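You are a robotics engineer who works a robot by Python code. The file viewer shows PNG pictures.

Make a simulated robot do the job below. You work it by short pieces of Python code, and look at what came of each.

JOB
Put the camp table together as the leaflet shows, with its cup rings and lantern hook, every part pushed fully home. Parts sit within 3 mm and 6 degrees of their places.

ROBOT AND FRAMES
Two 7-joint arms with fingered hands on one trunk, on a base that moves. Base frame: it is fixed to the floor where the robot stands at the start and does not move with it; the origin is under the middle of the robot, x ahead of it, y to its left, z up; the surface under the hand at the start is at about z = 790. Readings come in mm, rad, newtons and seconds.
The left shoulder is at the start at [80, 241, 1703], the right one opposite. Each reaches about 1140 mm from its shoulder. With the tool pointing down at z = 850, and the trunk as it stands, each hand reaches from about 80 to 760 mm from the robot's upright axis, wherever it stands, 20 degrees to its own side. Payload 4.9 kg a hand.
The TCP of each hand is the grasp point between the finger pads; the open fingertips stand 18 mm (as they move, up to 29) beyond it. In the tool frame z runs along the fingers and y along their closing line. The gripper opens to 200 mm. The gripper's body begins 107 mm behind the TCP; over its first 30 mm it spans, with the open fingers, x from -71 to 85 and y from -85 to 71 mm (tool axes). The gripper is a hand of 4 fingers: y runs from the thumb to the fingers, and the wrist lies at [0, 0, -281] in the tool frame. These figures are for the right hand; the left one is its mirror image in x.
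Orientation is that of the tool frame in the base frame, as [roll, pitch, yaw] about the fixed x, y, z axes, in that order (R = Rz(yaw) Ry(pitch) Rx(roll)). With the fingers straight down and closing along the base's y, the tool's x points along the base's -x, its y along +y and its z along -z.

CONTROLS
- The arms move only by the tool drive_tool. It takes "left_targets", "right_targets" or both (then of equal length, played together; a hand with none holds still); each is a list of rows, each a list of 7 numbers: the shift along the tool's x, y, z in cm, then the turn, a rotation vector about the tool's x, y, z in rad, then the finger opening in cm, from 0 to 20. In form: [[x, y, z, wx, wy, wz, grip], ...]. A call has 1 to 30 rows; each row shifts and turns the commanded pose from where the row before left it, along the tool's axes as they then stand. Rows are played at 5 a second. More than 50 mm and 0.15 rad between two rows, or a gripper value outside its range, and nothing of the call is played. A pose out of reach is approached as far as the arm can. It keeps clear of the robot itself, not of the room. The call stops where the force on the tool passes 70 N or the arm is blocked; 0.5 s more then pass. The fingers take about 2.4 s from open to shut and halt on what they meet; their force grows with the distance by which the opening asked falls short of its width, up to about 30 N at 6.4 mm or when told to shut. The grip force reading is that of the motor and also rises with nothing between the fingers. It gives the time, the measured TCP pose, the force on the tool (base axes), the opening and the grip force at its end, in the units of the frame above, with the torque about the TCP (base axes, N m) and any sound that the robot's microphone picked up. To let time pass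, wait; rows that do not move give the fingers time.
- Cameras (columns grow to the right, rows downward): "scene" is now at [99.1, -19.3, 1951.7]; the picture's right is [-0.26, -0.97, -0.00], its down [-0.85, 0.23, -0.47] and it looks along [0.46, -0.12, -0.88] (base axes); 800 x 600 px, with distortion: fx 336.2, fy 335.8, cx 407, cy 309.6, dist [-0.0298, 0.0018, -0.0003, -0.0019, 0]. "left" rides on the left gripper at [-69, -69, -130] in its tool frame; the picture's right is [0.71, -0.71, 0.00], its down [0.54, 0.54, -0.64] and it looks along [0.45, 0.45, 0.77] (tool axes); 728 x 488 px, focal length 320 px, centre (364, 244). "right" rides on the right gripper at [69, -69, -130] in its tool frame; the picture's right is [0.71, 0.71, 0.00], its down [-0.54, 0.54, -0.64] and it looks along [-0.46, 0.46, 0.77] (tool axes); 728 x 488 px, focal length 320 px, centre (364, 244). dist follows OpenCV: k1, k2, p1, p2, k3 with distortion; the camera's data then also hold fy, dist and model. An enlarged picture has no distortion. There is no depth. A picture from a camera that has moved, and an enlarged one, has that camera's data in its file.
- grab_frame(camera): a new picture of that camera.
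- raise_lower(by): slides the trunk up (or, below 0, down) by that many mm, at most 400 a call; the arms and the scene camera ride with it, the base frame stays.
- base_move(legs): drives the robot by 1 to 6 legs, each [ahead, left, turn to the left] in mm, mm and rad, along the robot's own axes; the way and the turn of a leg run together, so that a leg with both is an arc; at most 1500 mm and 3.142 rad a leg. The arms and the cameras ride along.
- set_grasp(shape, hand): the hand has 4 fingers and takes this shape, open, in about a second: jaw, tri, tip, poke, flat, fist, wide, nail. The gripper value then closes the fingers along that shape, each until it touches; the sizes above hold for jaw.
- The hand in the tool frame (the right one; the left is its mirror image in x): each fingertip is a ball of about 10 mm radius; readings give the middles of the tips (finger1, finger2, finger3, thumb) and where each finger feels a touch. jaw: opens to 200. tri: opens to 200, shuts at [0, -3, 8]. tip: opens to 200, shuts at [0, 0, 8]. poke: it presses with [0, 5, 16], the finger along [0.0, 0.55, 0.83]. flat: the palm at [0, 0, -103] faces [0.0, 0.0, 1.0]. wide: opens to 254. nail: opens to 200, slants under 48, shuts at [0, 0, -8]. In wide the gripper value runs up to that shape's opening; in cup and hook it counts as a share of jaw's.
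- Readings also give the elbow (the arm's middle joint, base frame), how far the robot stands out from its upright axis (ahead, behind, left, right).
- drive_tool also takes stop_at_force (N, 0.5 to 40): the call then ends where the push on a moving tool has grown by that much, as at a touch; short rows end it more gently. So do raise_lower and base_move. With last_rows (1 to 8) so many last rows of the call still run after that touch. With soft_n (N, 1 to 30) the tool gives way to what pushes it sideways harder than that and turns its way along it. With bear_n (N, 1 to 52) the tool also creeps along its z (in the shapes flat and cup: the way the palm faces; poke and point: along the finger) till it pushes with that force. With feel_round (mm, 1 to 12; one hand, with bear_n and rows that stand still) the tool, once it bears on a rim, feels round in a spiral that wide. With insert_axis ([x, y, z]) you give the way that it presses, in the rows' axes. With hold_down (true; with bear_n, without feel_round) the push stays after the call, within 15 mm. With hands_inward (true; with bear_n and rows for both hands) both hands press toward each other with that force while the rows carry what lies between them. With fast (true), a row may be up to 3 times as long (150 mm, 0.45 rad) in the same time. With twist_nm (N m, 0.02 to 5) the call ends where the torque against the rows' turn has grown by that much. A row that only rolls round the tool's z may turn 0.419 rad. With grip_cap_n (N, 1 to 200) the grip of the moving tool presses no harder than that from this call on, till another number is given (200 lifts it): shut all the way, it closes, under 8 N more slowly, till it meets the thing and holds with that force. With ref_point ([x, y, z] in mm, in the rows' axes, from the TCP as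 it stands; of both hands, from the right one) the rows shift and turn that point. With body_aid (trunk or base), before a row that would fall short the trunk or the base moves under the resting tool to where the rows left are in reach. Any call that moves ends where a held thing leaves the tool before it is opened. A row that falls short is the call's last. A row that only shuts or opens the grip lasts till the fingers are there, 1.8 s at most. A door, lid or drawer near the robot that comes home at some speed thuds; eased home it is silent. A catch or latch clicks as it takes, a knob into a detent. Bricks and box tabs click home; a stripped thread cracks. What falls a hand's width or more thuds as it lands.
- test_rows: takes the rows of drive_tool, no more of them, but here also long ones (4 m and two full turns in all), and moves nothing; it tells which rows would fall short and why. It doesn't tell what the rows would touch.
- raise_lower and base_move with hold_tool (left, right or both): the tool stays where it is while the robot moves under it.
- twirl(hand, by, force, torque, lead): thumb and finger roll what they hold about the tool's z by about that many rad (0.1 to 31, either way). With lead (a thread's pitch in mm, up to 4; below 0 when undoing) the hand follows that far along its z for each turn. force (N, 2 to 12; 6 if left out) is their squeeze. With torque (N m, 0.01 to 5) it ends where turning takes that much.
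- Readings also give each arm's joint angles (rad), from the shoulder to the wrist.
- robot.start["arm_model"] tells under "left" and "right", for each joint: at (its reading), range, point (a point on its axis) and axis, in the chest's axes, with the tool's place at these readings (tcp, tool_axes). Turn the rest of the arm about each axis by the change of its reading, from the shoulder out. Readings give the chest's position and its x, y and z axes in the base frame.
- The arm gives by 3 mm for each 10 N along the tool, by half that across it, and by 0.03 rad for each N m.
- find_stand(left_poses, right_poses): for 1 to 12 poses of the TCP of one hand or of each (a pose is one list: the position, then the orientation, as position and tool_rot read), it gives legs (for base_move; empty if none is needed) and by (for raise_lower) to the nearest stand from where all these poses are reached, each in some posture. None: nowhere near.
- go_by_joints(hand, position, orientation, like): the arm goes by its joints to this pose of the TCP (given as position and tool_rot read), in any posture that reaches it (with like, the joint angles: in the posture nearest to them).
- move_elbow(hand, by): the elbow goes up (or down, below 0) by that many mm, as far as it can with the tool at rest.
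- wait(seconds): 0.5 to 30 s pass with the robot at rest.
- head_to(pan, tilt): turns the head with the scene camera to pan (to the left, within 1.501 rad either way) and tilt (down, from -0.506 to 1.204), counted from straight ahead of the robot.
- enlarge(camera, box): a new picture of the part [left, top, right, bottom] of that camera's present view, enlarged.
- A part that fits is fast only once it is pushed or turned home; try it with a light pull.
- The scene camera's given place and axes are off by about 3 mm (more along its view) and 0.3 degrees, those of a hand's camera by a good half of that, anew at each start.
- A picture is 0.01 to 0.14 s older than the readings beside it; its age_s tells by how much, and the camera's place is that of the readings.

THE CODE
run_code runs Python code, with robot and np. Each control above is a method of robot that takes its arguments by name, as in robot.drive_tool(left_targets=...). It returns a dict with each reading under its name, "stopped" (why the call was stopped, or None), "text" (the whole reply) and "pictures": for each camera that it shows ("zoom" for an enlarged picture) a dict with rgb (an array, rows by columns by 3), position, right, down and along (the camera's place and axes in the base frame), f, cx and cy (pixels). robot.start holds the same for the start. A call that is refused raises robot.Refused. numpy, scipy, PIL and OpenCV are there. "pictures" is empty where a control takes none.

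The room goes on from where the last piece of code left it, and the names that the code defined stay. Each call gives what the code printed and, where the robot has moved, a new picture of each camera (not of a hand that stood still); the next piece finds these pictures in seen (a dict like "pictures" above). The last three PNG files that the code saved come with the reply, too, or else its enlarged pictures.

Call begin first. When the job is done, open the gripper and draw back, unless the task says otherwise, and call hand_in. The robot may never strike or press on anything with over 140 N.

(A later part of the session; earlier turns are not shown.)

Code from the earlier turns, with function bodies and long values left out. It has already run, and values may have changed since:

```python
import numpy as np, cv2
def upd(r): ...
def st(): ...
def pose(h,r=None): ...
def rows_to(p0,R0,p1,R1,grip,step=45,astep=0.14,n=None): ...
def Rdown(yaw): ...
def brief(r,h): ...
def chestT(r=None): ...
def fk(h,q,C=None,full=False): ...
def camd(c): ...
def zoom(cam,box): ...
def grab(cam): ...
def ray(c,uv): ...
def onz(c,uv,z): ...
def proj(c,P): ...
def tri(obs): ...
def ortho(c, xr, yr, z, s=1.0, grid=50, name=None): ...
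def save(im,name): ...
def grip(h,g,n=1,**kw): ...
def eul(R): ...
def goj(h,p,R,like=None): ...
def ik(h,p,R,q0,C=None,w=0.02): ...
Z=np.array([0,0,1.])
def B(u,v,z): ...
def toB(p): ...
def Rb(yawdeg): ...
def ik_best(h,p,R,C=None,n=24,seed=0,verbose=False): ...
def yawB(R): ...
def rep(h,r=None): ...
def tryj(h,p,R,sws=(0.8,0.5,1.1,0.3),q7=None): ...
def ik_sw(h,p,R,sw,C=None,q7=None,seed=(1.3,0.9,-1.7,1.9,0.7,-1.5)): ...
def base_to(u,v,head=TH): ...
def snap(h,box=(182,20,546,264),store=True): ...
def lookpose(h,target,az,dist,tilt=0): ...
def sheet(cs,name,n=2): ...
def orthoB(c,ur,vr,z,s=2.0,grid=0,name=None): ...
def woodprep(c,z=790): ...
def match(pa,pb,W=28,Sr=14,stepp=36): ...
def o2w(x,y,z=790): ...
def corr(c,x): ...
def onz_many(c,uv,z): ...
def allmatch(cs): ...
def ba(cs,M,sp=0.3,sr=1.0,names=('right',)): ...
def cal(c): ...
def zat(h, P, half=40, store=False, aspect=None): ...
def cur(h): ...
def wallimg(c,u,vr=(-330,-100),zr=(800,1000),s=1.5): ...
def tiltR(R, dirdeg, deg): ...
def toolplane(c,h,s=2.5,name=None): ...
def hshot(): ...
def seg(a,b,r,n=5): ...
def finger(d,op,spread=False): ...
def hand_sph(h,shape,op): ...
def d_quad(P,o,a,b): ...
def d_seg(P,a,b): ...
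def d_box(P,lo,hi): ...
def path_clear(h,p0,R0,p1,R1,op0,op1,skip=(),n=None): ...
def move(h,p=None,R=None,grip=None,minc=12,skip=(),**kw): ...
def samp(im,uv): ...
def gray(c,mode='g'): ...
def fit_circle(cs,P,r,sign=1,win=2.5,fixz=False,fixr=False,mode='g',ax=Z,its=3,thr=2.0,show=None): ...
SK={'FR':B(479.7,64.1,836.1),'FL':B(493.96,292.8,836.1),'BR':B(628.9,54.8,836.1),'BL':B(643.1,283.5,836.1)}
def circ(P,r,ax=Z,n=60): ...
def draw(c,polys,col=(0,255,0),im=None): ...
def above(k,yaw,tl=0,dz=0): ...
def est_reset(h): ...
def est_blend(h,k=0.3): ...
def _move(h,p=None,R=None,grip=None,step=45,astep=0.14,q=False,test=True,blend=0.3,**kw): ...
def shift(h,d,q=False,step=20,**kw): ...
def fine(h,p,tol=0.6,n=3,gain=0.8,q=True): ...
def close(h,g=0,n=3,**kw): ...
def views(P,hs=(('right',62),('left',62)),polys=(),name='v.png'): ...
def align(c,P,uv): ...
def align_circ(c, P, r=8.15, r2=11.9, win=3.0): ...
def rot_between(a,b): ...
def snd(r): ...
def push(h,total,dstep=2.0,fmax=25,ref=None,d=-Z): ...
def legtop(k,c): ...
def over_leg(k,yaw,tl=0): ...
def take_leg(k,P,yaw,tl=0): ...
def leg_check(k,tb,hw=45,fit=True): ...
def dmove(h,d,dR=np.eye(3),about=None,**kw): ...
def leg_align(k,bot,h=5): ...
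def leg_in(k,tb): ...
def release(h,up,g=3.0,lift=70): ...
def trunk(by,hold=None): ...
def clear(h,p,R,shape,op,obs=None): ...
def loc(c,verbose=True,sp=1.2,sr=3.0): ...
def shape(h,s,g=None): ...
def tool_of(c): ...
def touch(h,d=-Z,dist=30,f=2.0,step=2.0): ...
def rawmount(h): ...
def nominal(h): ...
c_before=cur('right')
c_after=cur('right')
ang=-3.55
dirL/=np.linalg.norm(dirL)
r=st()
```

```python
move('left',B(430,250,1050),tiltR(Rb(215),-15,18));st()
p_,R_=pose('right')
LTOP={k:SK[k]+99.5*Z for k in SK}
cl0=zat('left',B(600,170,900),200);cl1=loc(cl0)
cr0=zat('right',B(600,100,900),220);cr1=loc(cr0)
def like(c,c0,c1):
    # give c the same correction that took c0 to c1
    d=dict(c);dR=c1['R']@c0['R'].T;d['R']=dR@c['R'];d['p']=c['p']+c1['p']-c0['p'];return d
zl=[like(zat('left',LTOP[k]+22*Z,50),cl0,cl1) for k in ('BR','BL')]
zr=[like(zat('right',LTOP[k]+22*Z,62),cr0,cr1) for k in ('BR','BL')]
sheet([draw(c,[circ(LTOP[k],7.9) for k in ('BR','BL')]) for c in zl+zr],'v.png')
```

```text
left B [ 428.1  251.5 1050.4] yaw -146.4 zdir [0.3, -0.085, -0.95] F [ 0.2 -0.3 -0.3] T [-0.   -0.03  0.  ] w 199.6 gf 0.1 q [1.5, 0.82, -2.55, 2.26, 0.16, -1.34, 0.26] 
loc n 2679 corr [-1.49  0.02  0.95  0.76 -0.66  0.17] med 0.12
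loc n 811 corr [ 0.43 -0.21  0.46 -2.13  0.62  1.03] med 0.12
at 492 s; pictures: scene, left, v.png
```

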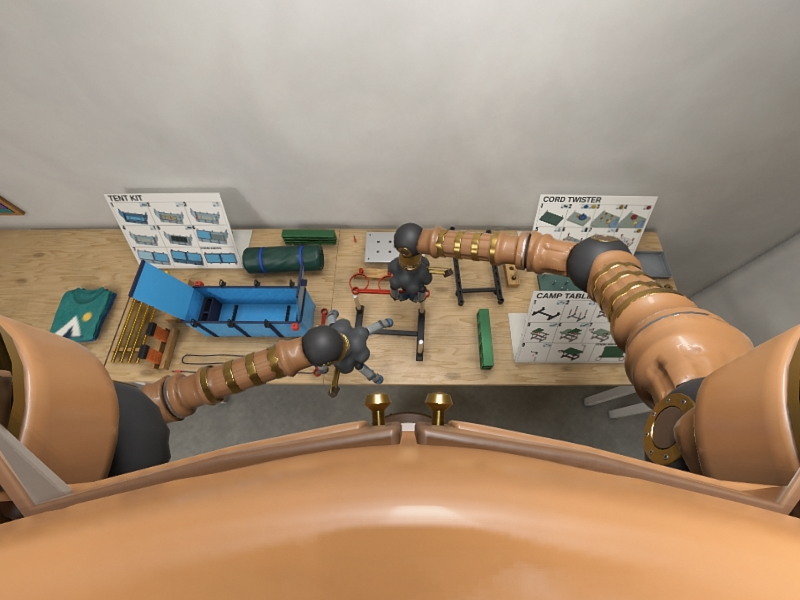

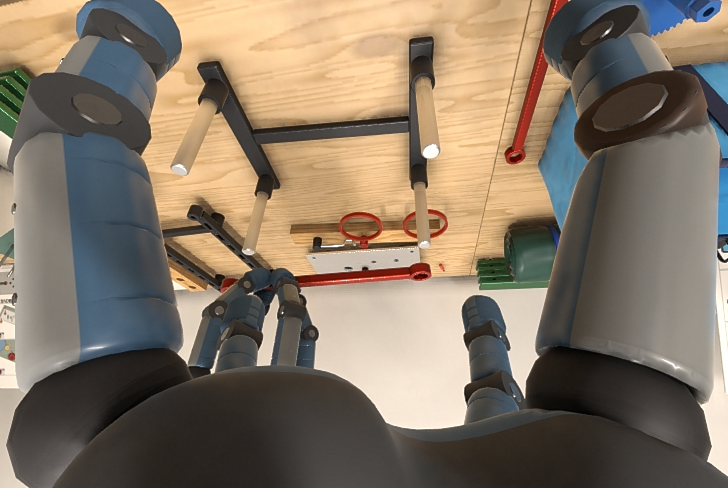

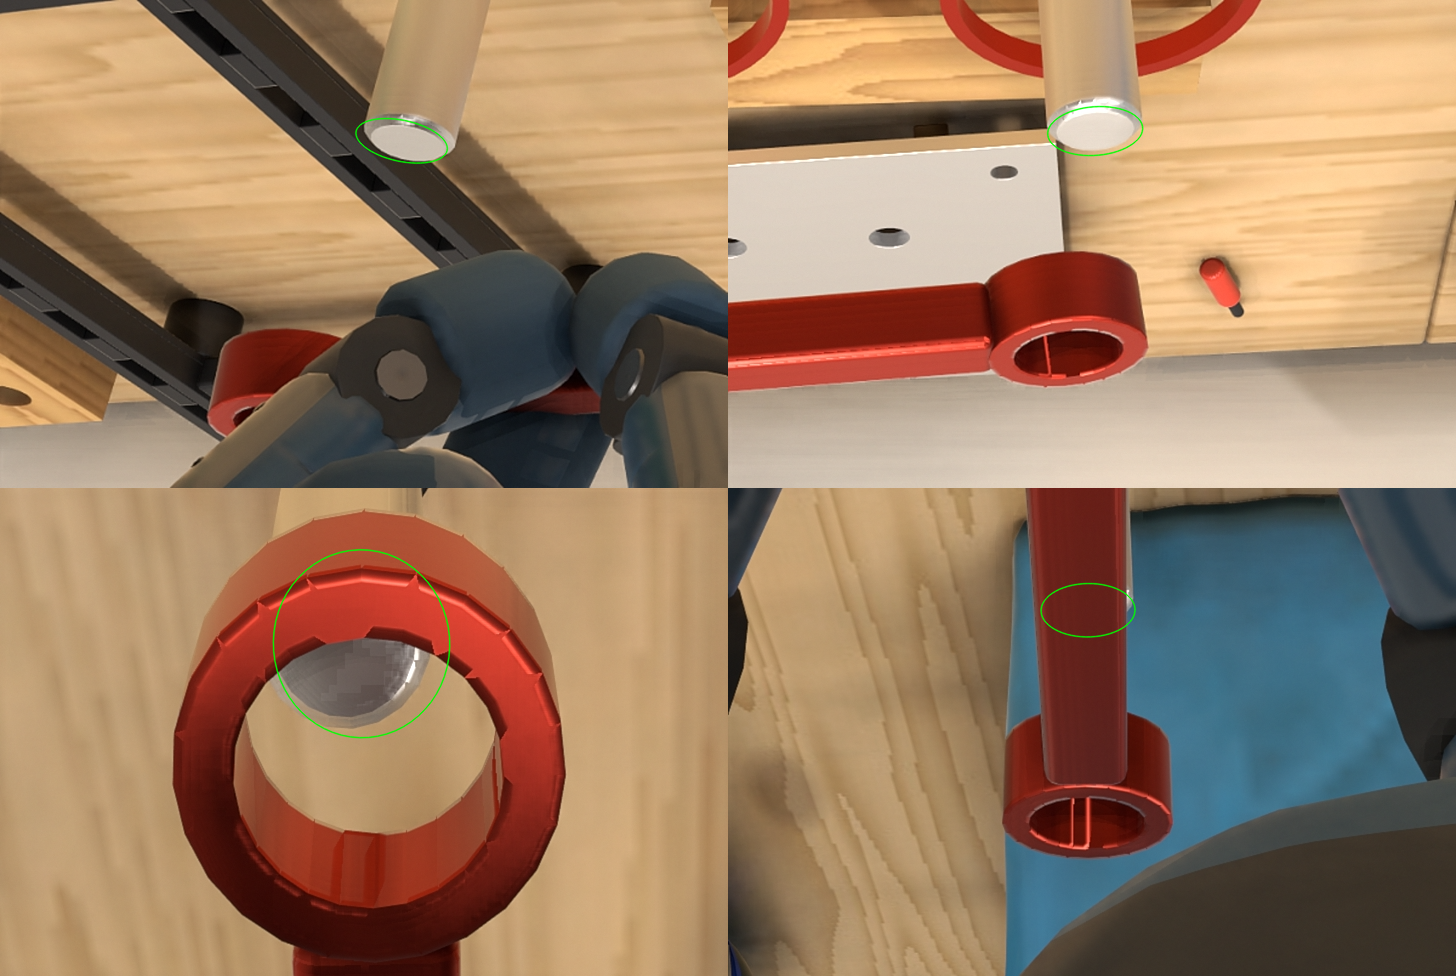

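```python
Pfar,e=tri([(zl[1],(341,351)),(zr[1],(359,335))]);print('far',toB(Pfar),e)
d=ray(zr[0],(369,280));ts=np.arange(100,200,0.05);Q=zr[0]['p']+ts[:,None]*d
Pnear=Q[np.argmin(abs(np.linalg.norm(Q-Pfar,axis=1)-229.1))];print('near by length',toB(Pnear))
P2,e=tri([(zl[0],(272,424)),(zr[0],(369,280))]);print('near tri',toB(P2),e,np.linalg.norm(P2-Pfar))
P3=fit_circle([zr[0]],P2,12.4,sign=-1,mode='r',win=1.0,fixr=True);print(toB(P3[0]),P3[1:])
T1,e=tri([(zl[0],(408,142)),(zr[0],(352,150))]);print('BR top',toB(T1),e,toB(T1-SK['BR']))
T2=onz(zl[1],(1096-728,130),T1[2]);print('BL top',toB(T2),toB(T2-SK['BL']))
sheet([draw(c,[circ(P,r_) for P in (P2,Pfar) for r_ in (8.5,12.5)]+[circ(T1,6.5),circ(T2,6.5)]) for c in zl+zr],'v.png')
```

```text
far [643.36 276.59 976.31] [0.0, 0.0]
near by length [627.28  48.36 988.1 ]
near tri [626.74  46.67 991.67] [0.63, 0.63] 231.02978004943932
[627.18  47.26 993.11] (12.4, 0.03647489335872933, 1)
BR top [630.06  54.74 935.  ] [0.62, 0.62] [ 1.18 -0.1  98.68]
BL top [643.82 283.71 935.  ] [ 0.74  0.24 98.85]
at 492 s; pictures: v.png
```

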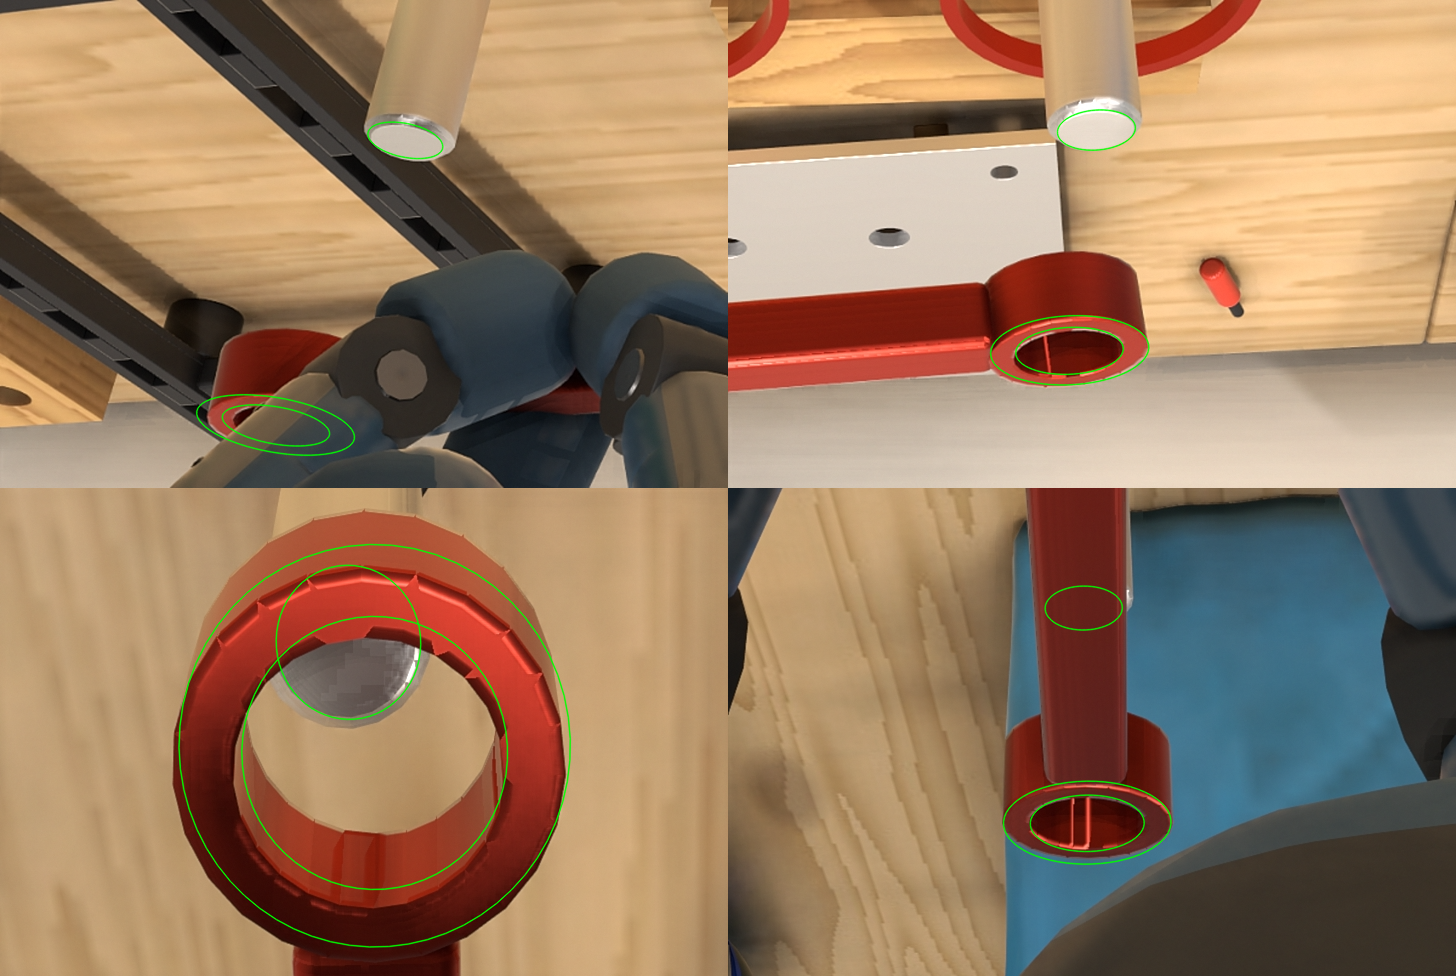

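```python
def two_point_move(h,A,Bp,A1,B1,**kw):
    dR=rot_between(Bp-A,B1-A1);m0=(A+Bp)/2;m1=(A1+B1)/2
    return dmove(h,m1-m0,dR,m0,**kw)
LTOP['BR']=T1;LTOP['BL']=T2
two_point_move('right',Pnear,Pfar,T1+19*Z,T2+19*Z,stop_at_force=2);st()
def brace_views(ks,hh=19):
    cl0=zat('left',B(600,170,900),200);cl1=loc(cl0);cr0=zat('right',B(600,100,900),220);cr1=loc(cr0)
    zl=[like(zat('left',LTOP[k]+hh/2*Z,40),cl0,cl1) for k in ks];zr=[like(zat('right',LTOP[k]+hh/2*Z,w),cr0,cr1) for k,w in zip(ks,(62,40))]
    sheet([draw(c,[circ(LTOP[k]+hh*Z,r_) for k in ks for r_ in (8.5,12.5)]+[circ(LTOP[k],6.5) for k in ks]) for c in zl+zr],'v.png');return zl,zr
zl,zr=brace_views(('BR','BL'))
```

```text
right B [633.  107.9 955. ] yaw 39.4 zdir [0.003, 0.048, -0.999] F [ 0.  -0.1  0. ] T [-0.04 -0.01  0.  ] w 20.0 gf 10.0 q [0.44, 0.89, -1.88, 1.37, 0.93, -1.15, -1.08] 
loc n 2615 corr [-1.54 -0.01  0.97  0.7  -0.68  0.21] med 0.11
loc n 683 corr [ 0.7   0.93 -0.76  0.14 -1.49 -0.21] med 0.13
at 495 s; pictures: scene, right, v.png
```

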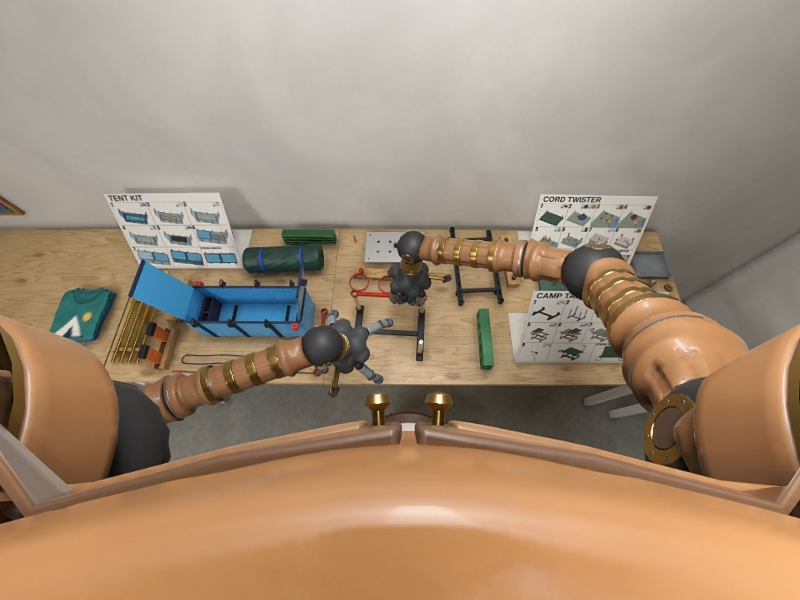

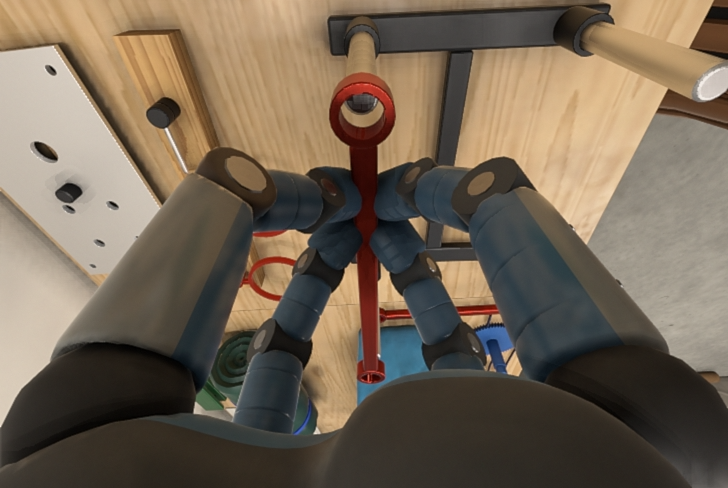

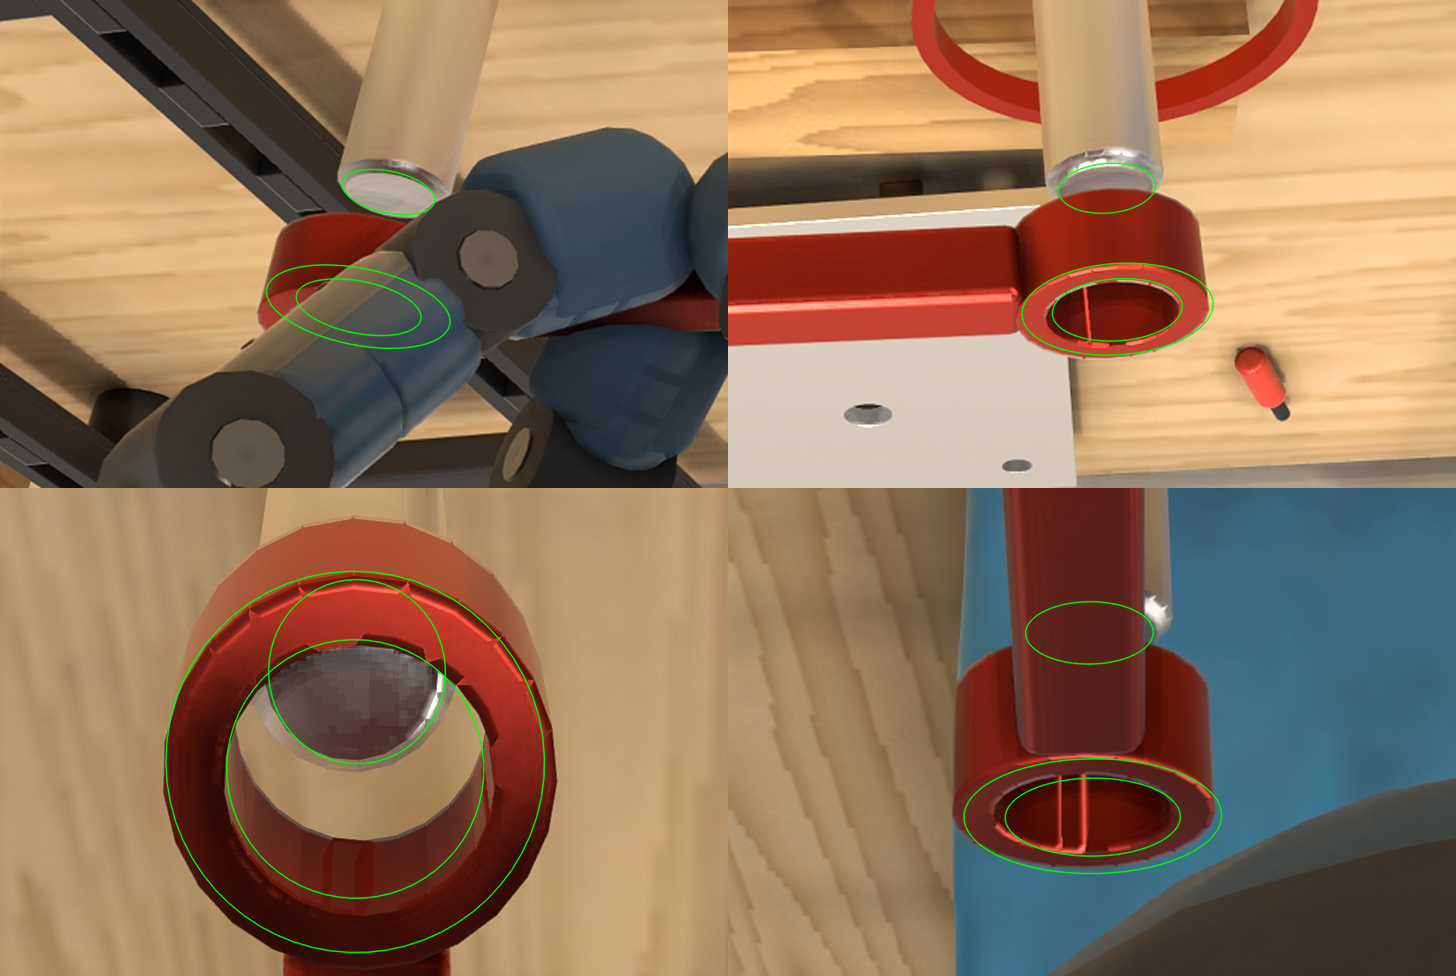

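```python
A0=T1+21*Z+B(-0.3,-0.2,0);B0=T2+19*Z+B(0.75,-0.5,0)
two_point_move('right',A0,B0,T1+18*Z,T2+17*Z,stop_at_force=2)
shift('right',[0,0,-15],step=2,stop_at_force=2.5);r=st();print(r['right_mean force'],r.get('right_touch'))
zl,zr=brace_views(('BR','BL'),2.5)
```

```text
right B [633.4 107.5 951.5] yaw 39.8 zdir [0.0, 0.056, -0.998] F [-0.1 -0.4 -0.5] T [ 0.01 -0.02 -0.02] w 19.5 gf 9.9 q [0.44, 0.89, -1.88, 1.37, 0.93, -1.14, -1.1] 
right B [633.9 107.3 936.8] yaw 39.8 zdir [0.0, 0.056, -0.998] F [-0.3 -0.4 -1.1] T [-0.06  0.   -0.01] w 19.3 gf 9.8 q [0.42, 0.87, -1.88, 1.32, 0.93, -1.12, -1.12] 
[-0.09, -0.23, -0.21] [[10.3, -2.0, 6.1], [-2.3, 12.6, 4.2], [-10.5, 2.5, 5.5], [2.8, -12.2, 4.9]]
loc n 2558 corr [-1.6  -0.01  0.98  0.68 -0.69  0.35] med 0.12
loc n 680 corr [ 0.28 -0.21  0.49  0.23  0.46 -0.44] med 0.14
at 498 s; pictures: scene, right, v.png
```

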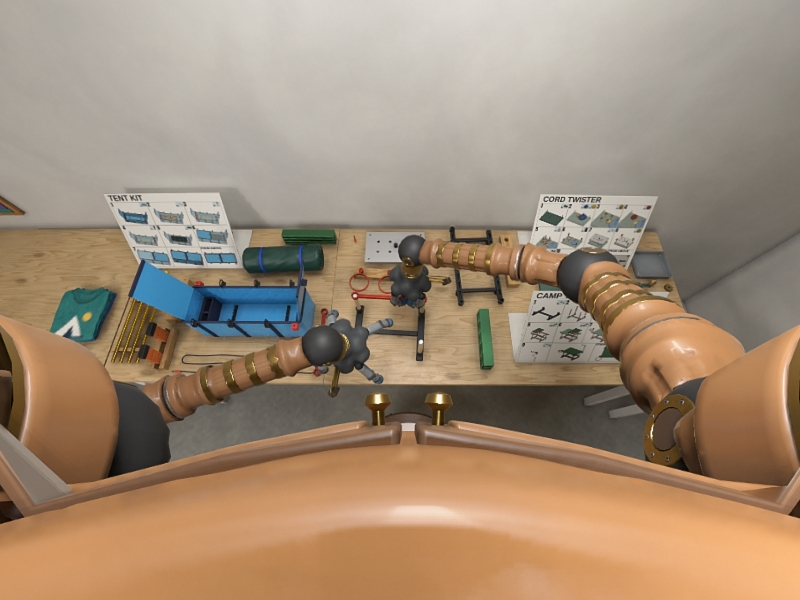

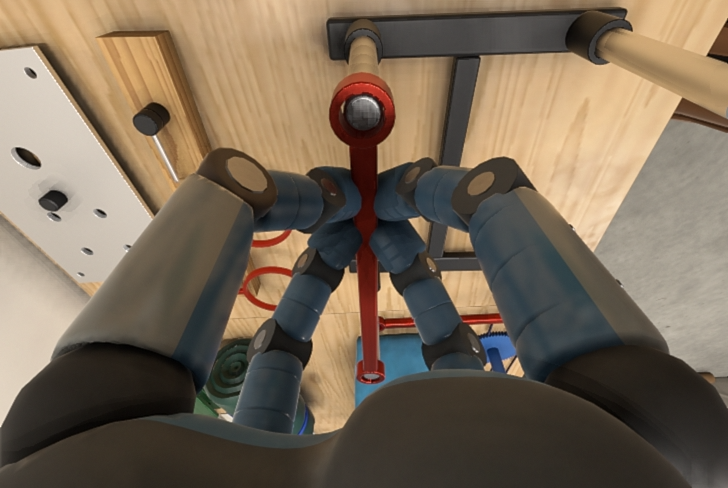

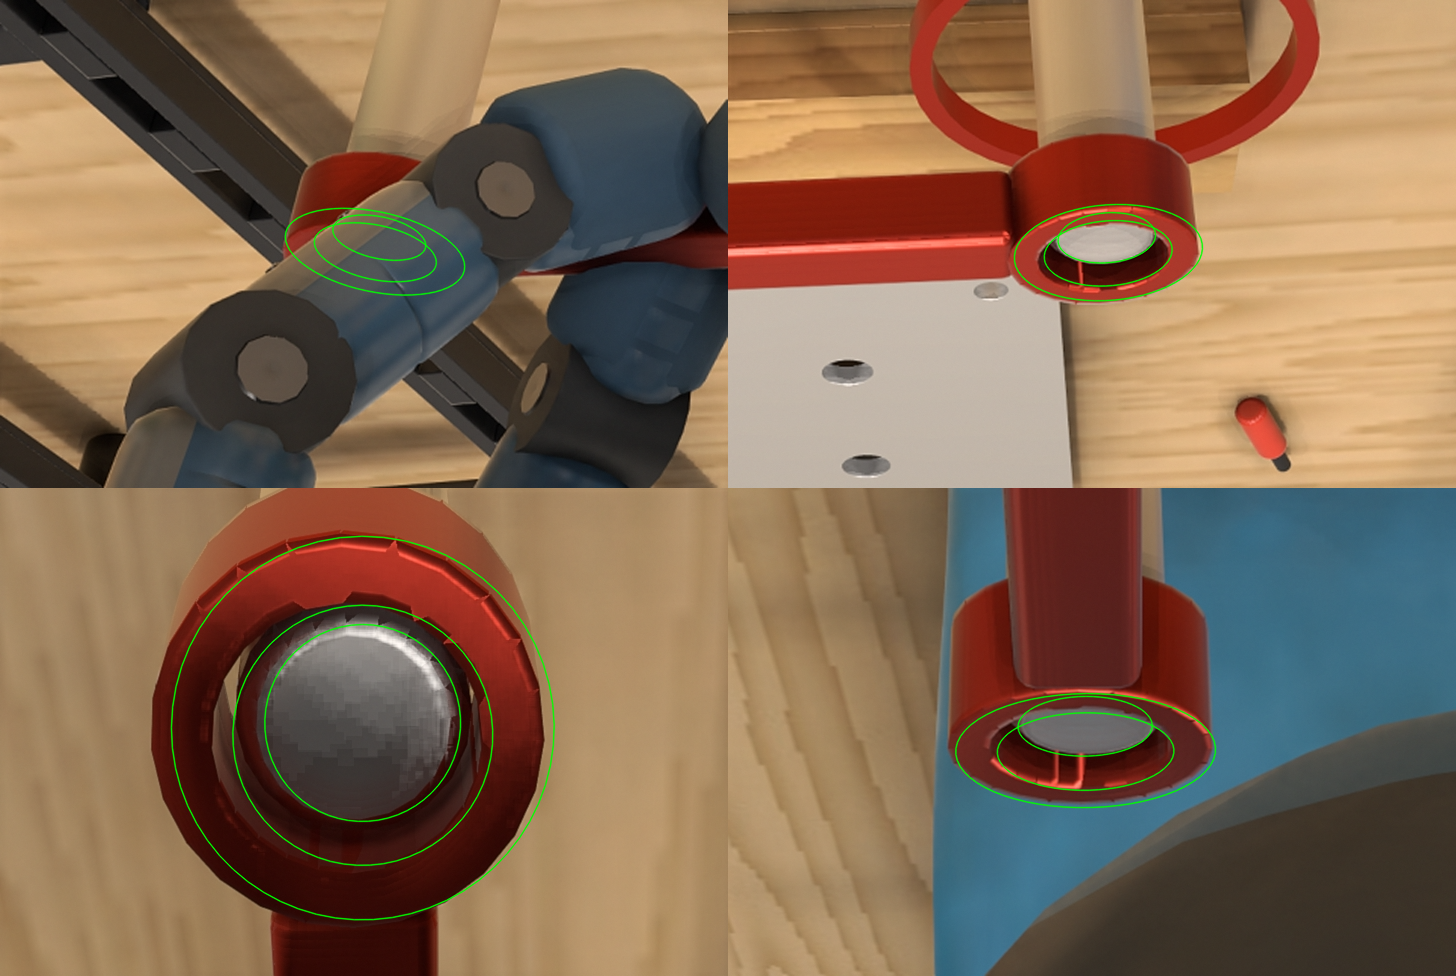

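```python
r=shift('right',B(-0.7,0,-40),step=5,stop_at_force=3)
if not r['stopped']: r=shift('right',B(0,0,-42),step=5,stop_at_force=3)
if not r['stopped']: r=push('right',16,2,6)
print(r.get('right_touch'))
```

```text
right B [630.7 107.9 896.9] yaw 39.8 zdir [0.0, 0.056, -0.998] F [ 0.2 -0.6 -1.1] T [-0.01 -0.   -0.02] w 20.8 gf 10.3 q [0.38, 0.82, -1.87, 1.2, 0.92, -1.05, -1.16] 
right B [632.1 107.7 855.4] yaw 39.8 zdir [0.0, 0.056, -0.998] F [0.7 0.5 0. ] T [-0.07 -0.02  0.01] w 19.9 gf 10.0 q [0.3, 0.78, -1.85, 1.05, 0.95, -0.97, -1.22] 
  z 853.4 F [-0.1 -0.3 -0.6] T [-0.01  0.01  0.02] w 20.3 
  z 852.1 F [ 0.1 -0.  -0.5] T [-0.03 -0.03  0.03] w 20.5 
  z 849.0 F [-0.   0.3 -0.6] T [-0.04 -0.01  0.03] w 20.1 
  z 847.0 F [ 0.3 -0.1 -0.4] T [ 0.   -0.01  0.02] w 20.2 
  z 845.2 F [-0.4  0.2  2.3] T [0.03 0.01 0.04] w 19.7 
  z 844.8 F [-0.8 -0.7  7.8] T [-0.04 -0.05  0.03] w 19.6 
[[9.8, -1.7, 5.2], [-2.8, 11.3, 5.4], [-10.1, 1.5, 6.1], [3.2, -12.5, 5.7]]
at 510 s; pictures: scene, right
```

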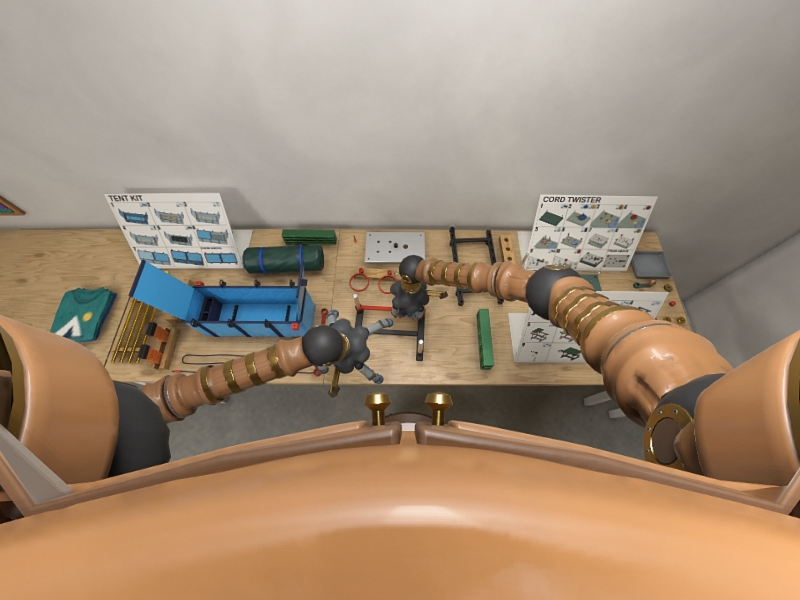

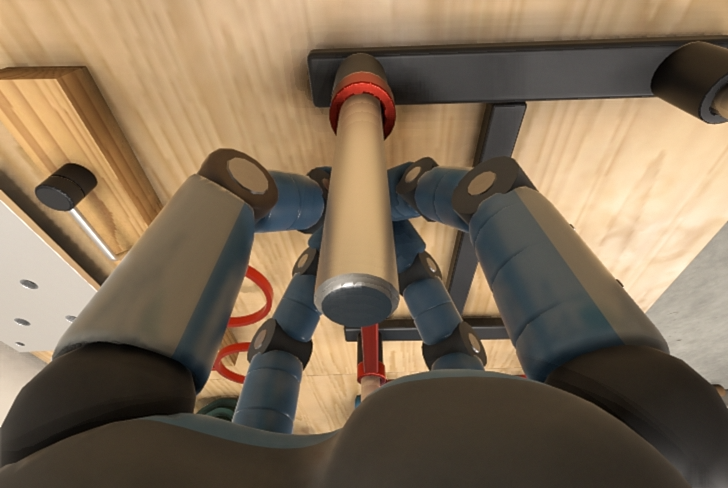

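```python
r=push('right',4,2,14);print(r.get('right_touch'))
sheet([zat('left',SK[k]+5*Z,40) for k in ('BR','BL')],'v.png')
```

```text
z 845.4 F [-1.7 -1.6 12.4] T [-0.03 -0.01 -0.01] w 19.6 
  z 845.1 F [-1.3 -2.  15.3] T [-0.   -0.02  0.  ] w 19.7 
[[10.1, -2.4, 5.3], [-3.1, 11.9, 4.5], [-10.5, 2.7, 5.5], [2.1, -11.3, 3.8]]
at 513 s; pictures: scene, v.png
```

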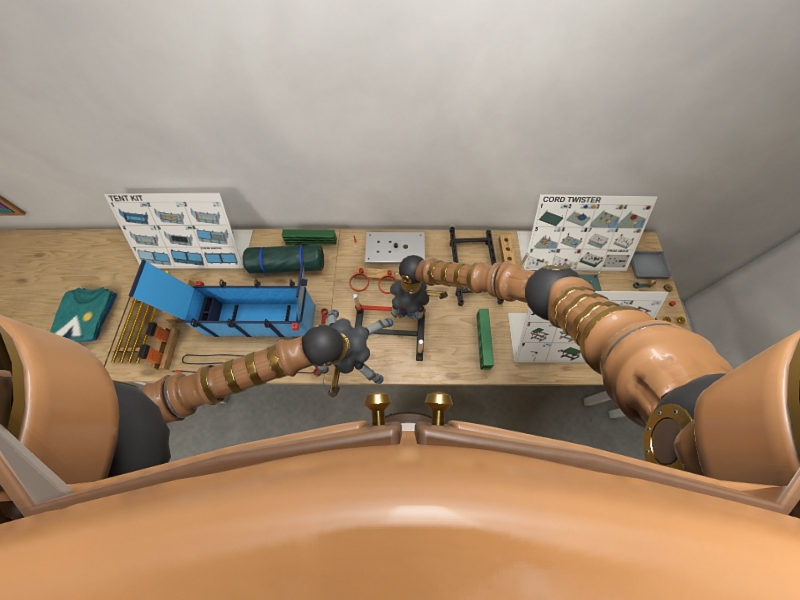

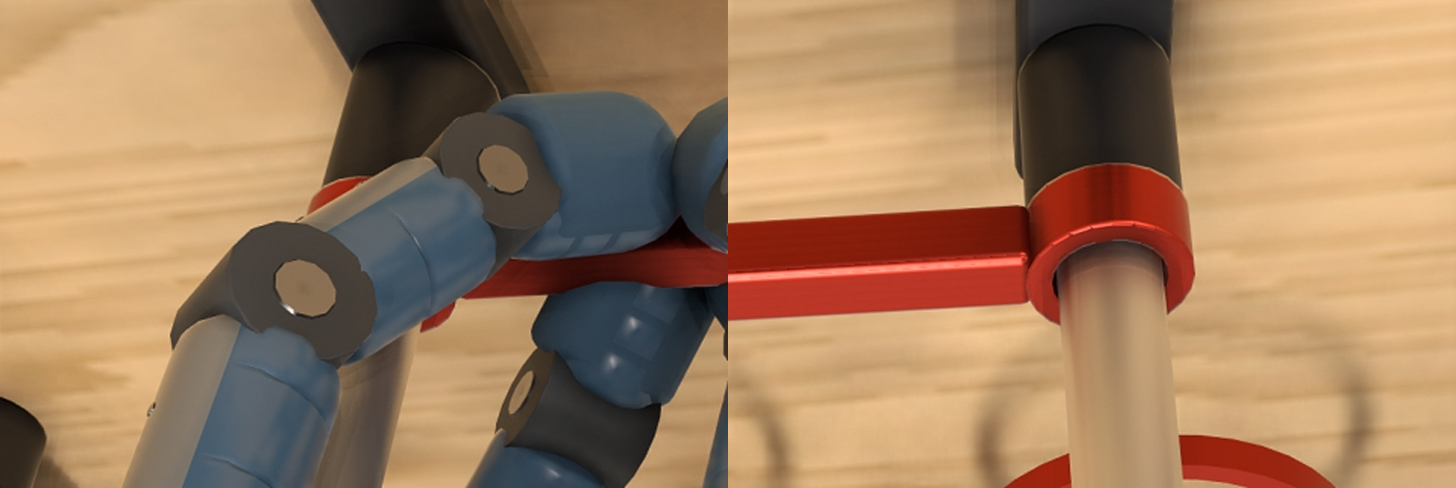

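```python
r=push('right',14,2,4,d=Z)
```

```text
z 845.2 F [-0.5 -1.  11.4] T [ 0.02 -0.03  0.01] w 20.5 
  z 845.4 F [-1.6 -1.   8.4] T [0.   0.03 0.06] w 20.0 
  z 845.8 F [ 0.6 -0.   3.4] T [-0.01 -0.02  0.01] w 20.3 
  z 847.3 F [ 0.2 -0.  -0.1] T [-0.01  0.02 -0.01] w 20.2 
  z 848.3 F [ 0.1  0.  -0.5] T [ 0.01  0.   -0.01] w 20.3 
  z 851.4 F [ 1.2  0.1 -0.8] T [-0.03  0.    0.02] w 20.2 
  z 852.5 F [-0.   0.1 -0.4] T [-0.05 -0.01 -0.02] w 20.7
at 522 s; pictures: scene, right
```

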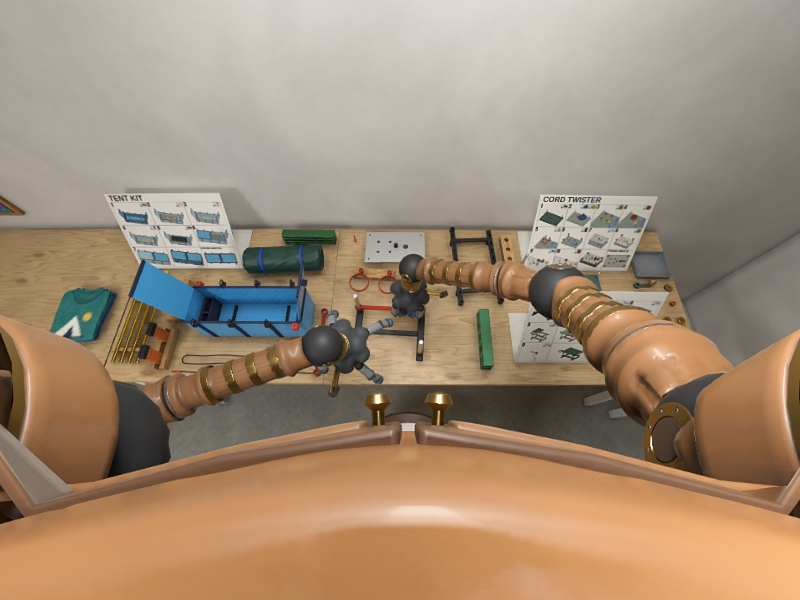

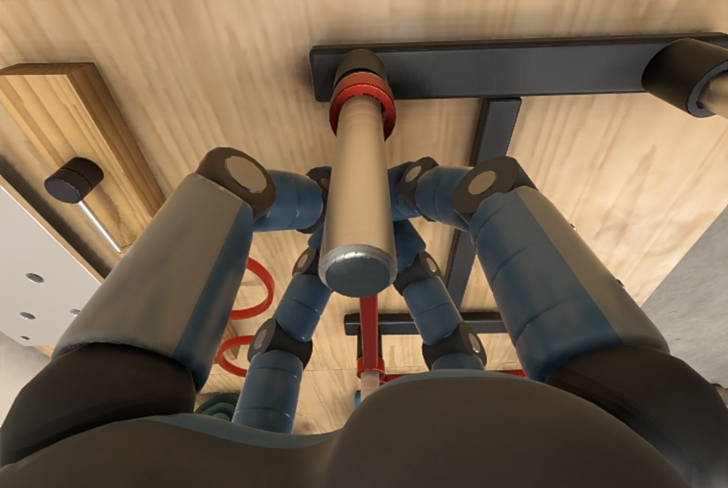

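```python
shift('right',[0,0,-6],step=2)
close('right',3.6,2);est_reset('right')
shift('right',[0,0,35],step=10)
mid=(SK['BR']+SK['BL'])/2
move('right',mid+Z*55,Rb(45+ang),minc=5,step=20)
move('right',mid+Z*55,Rb(ang),minc=5)
close('right',0.8,2,grip_cap_n=10)
r=touch('right',dist=30,f=2,step=2)
r=push('right',20,2.5,32);print(r.get('right_touch'),r['right_fingertips'])
```

```text
right B [632.1 106.4 848.7] yaw 39.8 zdir [0.002, 0.057, -0.998] F [ 0.5  0.  -0.2] T [-0.03 -0.03  0.  ] w 19.6 gf 10.0 q [0.29, 0.77, -1.84, 1.02, 0.95, -0.96, -1.24] 
right B [632.1 106.5 848.8] yaw 39.8 zdir [0.002, 0.057, -0.998] F [ 0.5  0.  -0.3] T [-0.   -0.02 -0.01] w 36.4 gf 0.2 q [0.29, 0.77, -1.84, 1.02, 0.95, -0.96, -1.24] 
   tips [[27.4, 0.0, 8.6], [0.4, 28.1, 8.0], [-28.3, 0.3, 8.1], [0.3, -27.8, 7.7]]
right B [631.5 107.3 882.6] yaw 39.7 zdir [0.003, 0.057, -0.998] F [-0.3  0.   0.6] T [-0.01  0.01 -0.03] w 36.2 gf 0.0 q [0.35, 0.81, -1.87, 1.15, 0.93, -1.02, -1.18] 
right B [636.1 169.3 888.9] yaw 41.2 zdir [-0.001, -0.004, -1.0] F [-0.   0.5 -0.5] T [0.01 0.03 0.01] w 36.2 gf 0.1 q [0.12, 0.82, -1.77, 1.02, 0.96, -1.07, -1.15] 
right B [635.9 169.7 889.3] yaw -3.4 zdir [-0.002, -0.002, -1.0] F [ 0.9 -0.1  0.9] T [-0.01 -0.01 -0.02] w 36.2 gf 0.0 q [0.14, 0.75, -1.65, 1.02, 0.85, -1.13, -0.42] 
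right B [636.4 170.2 889.7] yaw -3.3 zdir [-0.0, -0.004, -1.0] F [-0.1  0.7 -0.1] T [ 0.    0.   -0.01] w 11.3 gf 10.0 q [0.13, 0.75, -1.64, 1.02, 0.85, -1.13, -0.42] 
   tips [[13.4, 0.0, 5.8], [0.0, 11.7, 5.0], [-12.1, 0.0, 6.7], [-0.7, -13.3, 7.3]]
right B [635.3 170.4 866.2] yaw -3.3 zdir [-0.0, -0.006, -1.0] F [-0.5  0.9  0.7] T [-0.02  0.01  0.  ] w 8.8 gf 0.1 q [0.08, 0.74, -1.62, 0.92, 0.86, -1.08, -0.46] STOP:stopped in row 14 (right hand): the force on the tool changed by as much as was asked; the commanded pose now lies on the row's line, as far along as the tool got
  z 867.2 F [-0.9 -0.3  5.2] T [-0.01  0.02 -0.01] w 8.0 
  z 866.4 F [-2.1 -1.7 11.5] T [-0.07  0.05 -0.02] w 9.6 
  z 866.7 F [-2.3 -1.  18.8] T [-0.13  0.06  0.02] w 8.3 
  z 866.1 F [-3.4 -1.  25.6] T [-0.19  0.07 -0.01] w 10.4 
  z 863.0 F [-2.8 -2.7 24.7] T [-0.17  0.1  -0.02] w 11.3 
  z 862.8 F [-2.2 -3.6 31.2] T [-0.19  0.1  -0.03] w 11.3 
  z 862.7 F [-3.4 -3.3 37.1] T [-0.2   0.11  0.  ] w 11.4 
[None, [0.5, 5.8, 11.7], None, [1.0, -8.2, 12.3]] [[11.3, 0.5, 6.3], [0.7, 10.0, 5.0], [-11.2, 0.1, 5.7], [-0.4, -10.0, 4.9]]
at 541 s; pictures: scene, right
```

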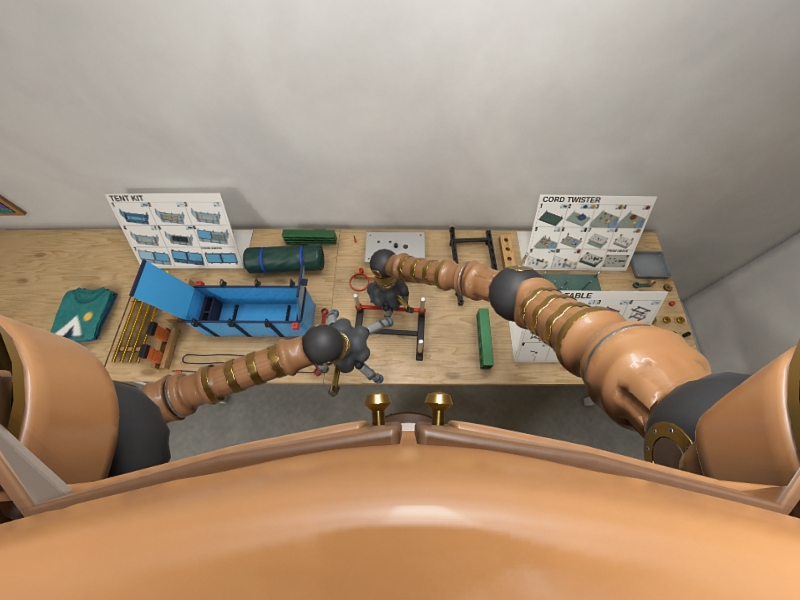

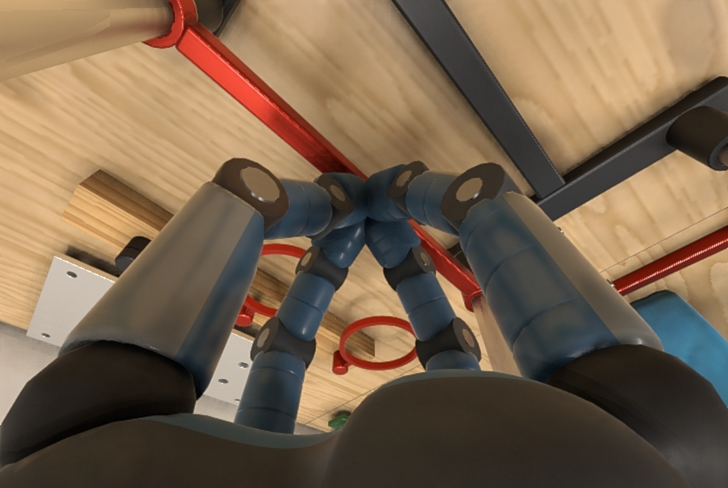

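```python
release('right',15,2.0,60)
move('right',B(600,150,1010),Rb(0),grip=20,minc=5)
move('right',B(480,-40,1050),Rb(0));grip('right',20,3)
move('left',B(400,330,1040),Rb(225))
base_to(-25,100);est_reset('left');est_reset('right')
move('left',B(380,390,960),Rb(225));st()
c0=zat('left',B(480,380,800),200);c1=loc(c0)
orthoB(c1,(370,680),(350,530),803.4,3,10,'o.png');
print('true - reading',toB(tool_of(c1)[0]-pose('left')[0]))
```

```text
right B [637.2 170.8 866.3] yaw -3.4 zdir [-0.001, -0.004, -1.0] F [ 1.  -0.3  2.4] T [ 0.02  0.01 -0.01] w 19.3 gf 0.1 q [0.08, 0.73, -1.6, 0.91, 0.86, -1.08, -0.47] 
   tips [[19.3, -0.1, 7.6], [0.0, 18.6, 7.8], [-19.2, -0.3, 8.1], [-0.5, -19.5, 7.5]]
right B [637.5 172.4 925.2] yaw -3.4 zdir [-0.001, -0.004, -1.0] F [-0.4 -0.   0.4] T [-0.    0.01  0.  ] w 18.2 gf 0.2 q [0.2, 0.76, -1.63, 1.14, 0.82, -1.23, -0.4] 
Traceback (most recent call last):
  File "code84", line 3, in <module>
    move('right',B(600,150,1010),Rb(0),grip=20,minc=5)
    ~~~~^^^^^^^^^^^^^^^^^^^^^^^^^^^^^^^^^^^^^^^^^^^^^^
  File "code34", line 21, in move
    if bad: raise RuntimeError('too close: '+str(bad))
            ^^^^^^^^^^^^^^^^^^^^^^^^^^^^^^^^^^^^^^^^^^
RuntimeError: too close: {'legBR': -14.7, 'legBL': -18.4, 'other': -4.8}
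at 545 s; pictures: scene, right
```

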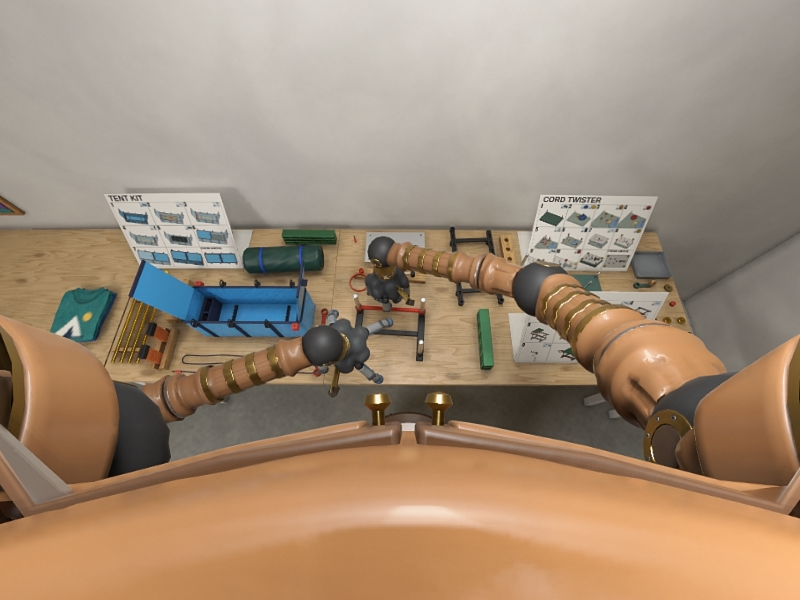

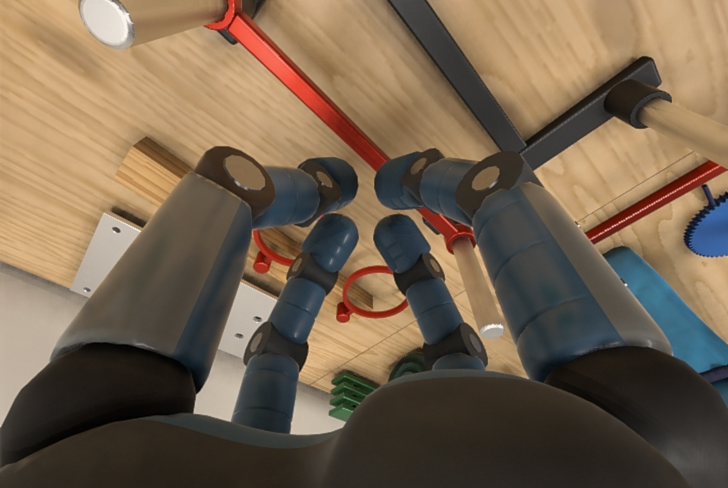

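```python
move('right',B(630,150,1010),Rb(0),minc=5)
move('right',B(480,-40,1050),Rb(0));grip('right',20,3)
move('left',B(400,330,1040),Rb(225))
base_to(-25,100);est_reset('left');est_reset('right')
move('left',B(380,390,960),Rb(225));st()
c0=zat('left',B(480,380,800),200);c1=loc(c0)
orthoB(c1,(370,680),(350,530),803.4,3,10,'o.png');
print('true - reading',toB(tool_of(c1)[0]-pose('left')[0]))
```

```text
right B [ 628.7  150.5 1008.7] yaw 0.0 zdir [0.001, -0.001, -1.0] F [-0.5  0.5  0.4] T [0.02 0.01 0.  ] w 18.2 gf 0.0 q [0.36, 0.82, -1.69, 1.44, 0.83, -1.39, -0.38] 
right B [ 478.5  -39.7 1048. ] yaw 0.0 zdir [-0.001, 0.002, -1.0] F [ 0.2  0.1 -0.4] T [0.   0.   0.01] w 18.2 gf 0.1 q [1.06, 0.92, -2.18, 2.06, 0.72, -1.45, -0.3] 
left B [ 399.6  331.  1040.3] yaw -134.9 zdir [0.007, 0.0, -1.0] F [1.1 0.6 0.2] T [ 0.01 -0.01 -0.01] w 199.6 gf 0.1 q [1.55, 0.87, -2.41, 2.2, 0.53, -1.49, 0.23] 
robot B [-21.57 102.92   0.  ] -14.55312799632291 None
left B [382.9 392.  959. ] yaw -134.7 zdir [0.002, -0.0, -1.0] F [-0.6  0.3  0. ] T [ 0.01 -0.01  0.01] w 199.6 gf 0.1 q [1.51, 0.86, -2.33, 1.91, 0.61, -1.3, 0.05] 
loc n 1006 corr [-2.41  1.5   0.24  0.64  0.78 -0.2 ] med 0.11
true - reading [ 0.7  -3.55 -0.29]
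at 556 s; pictures: scene, right, left, o.png
```

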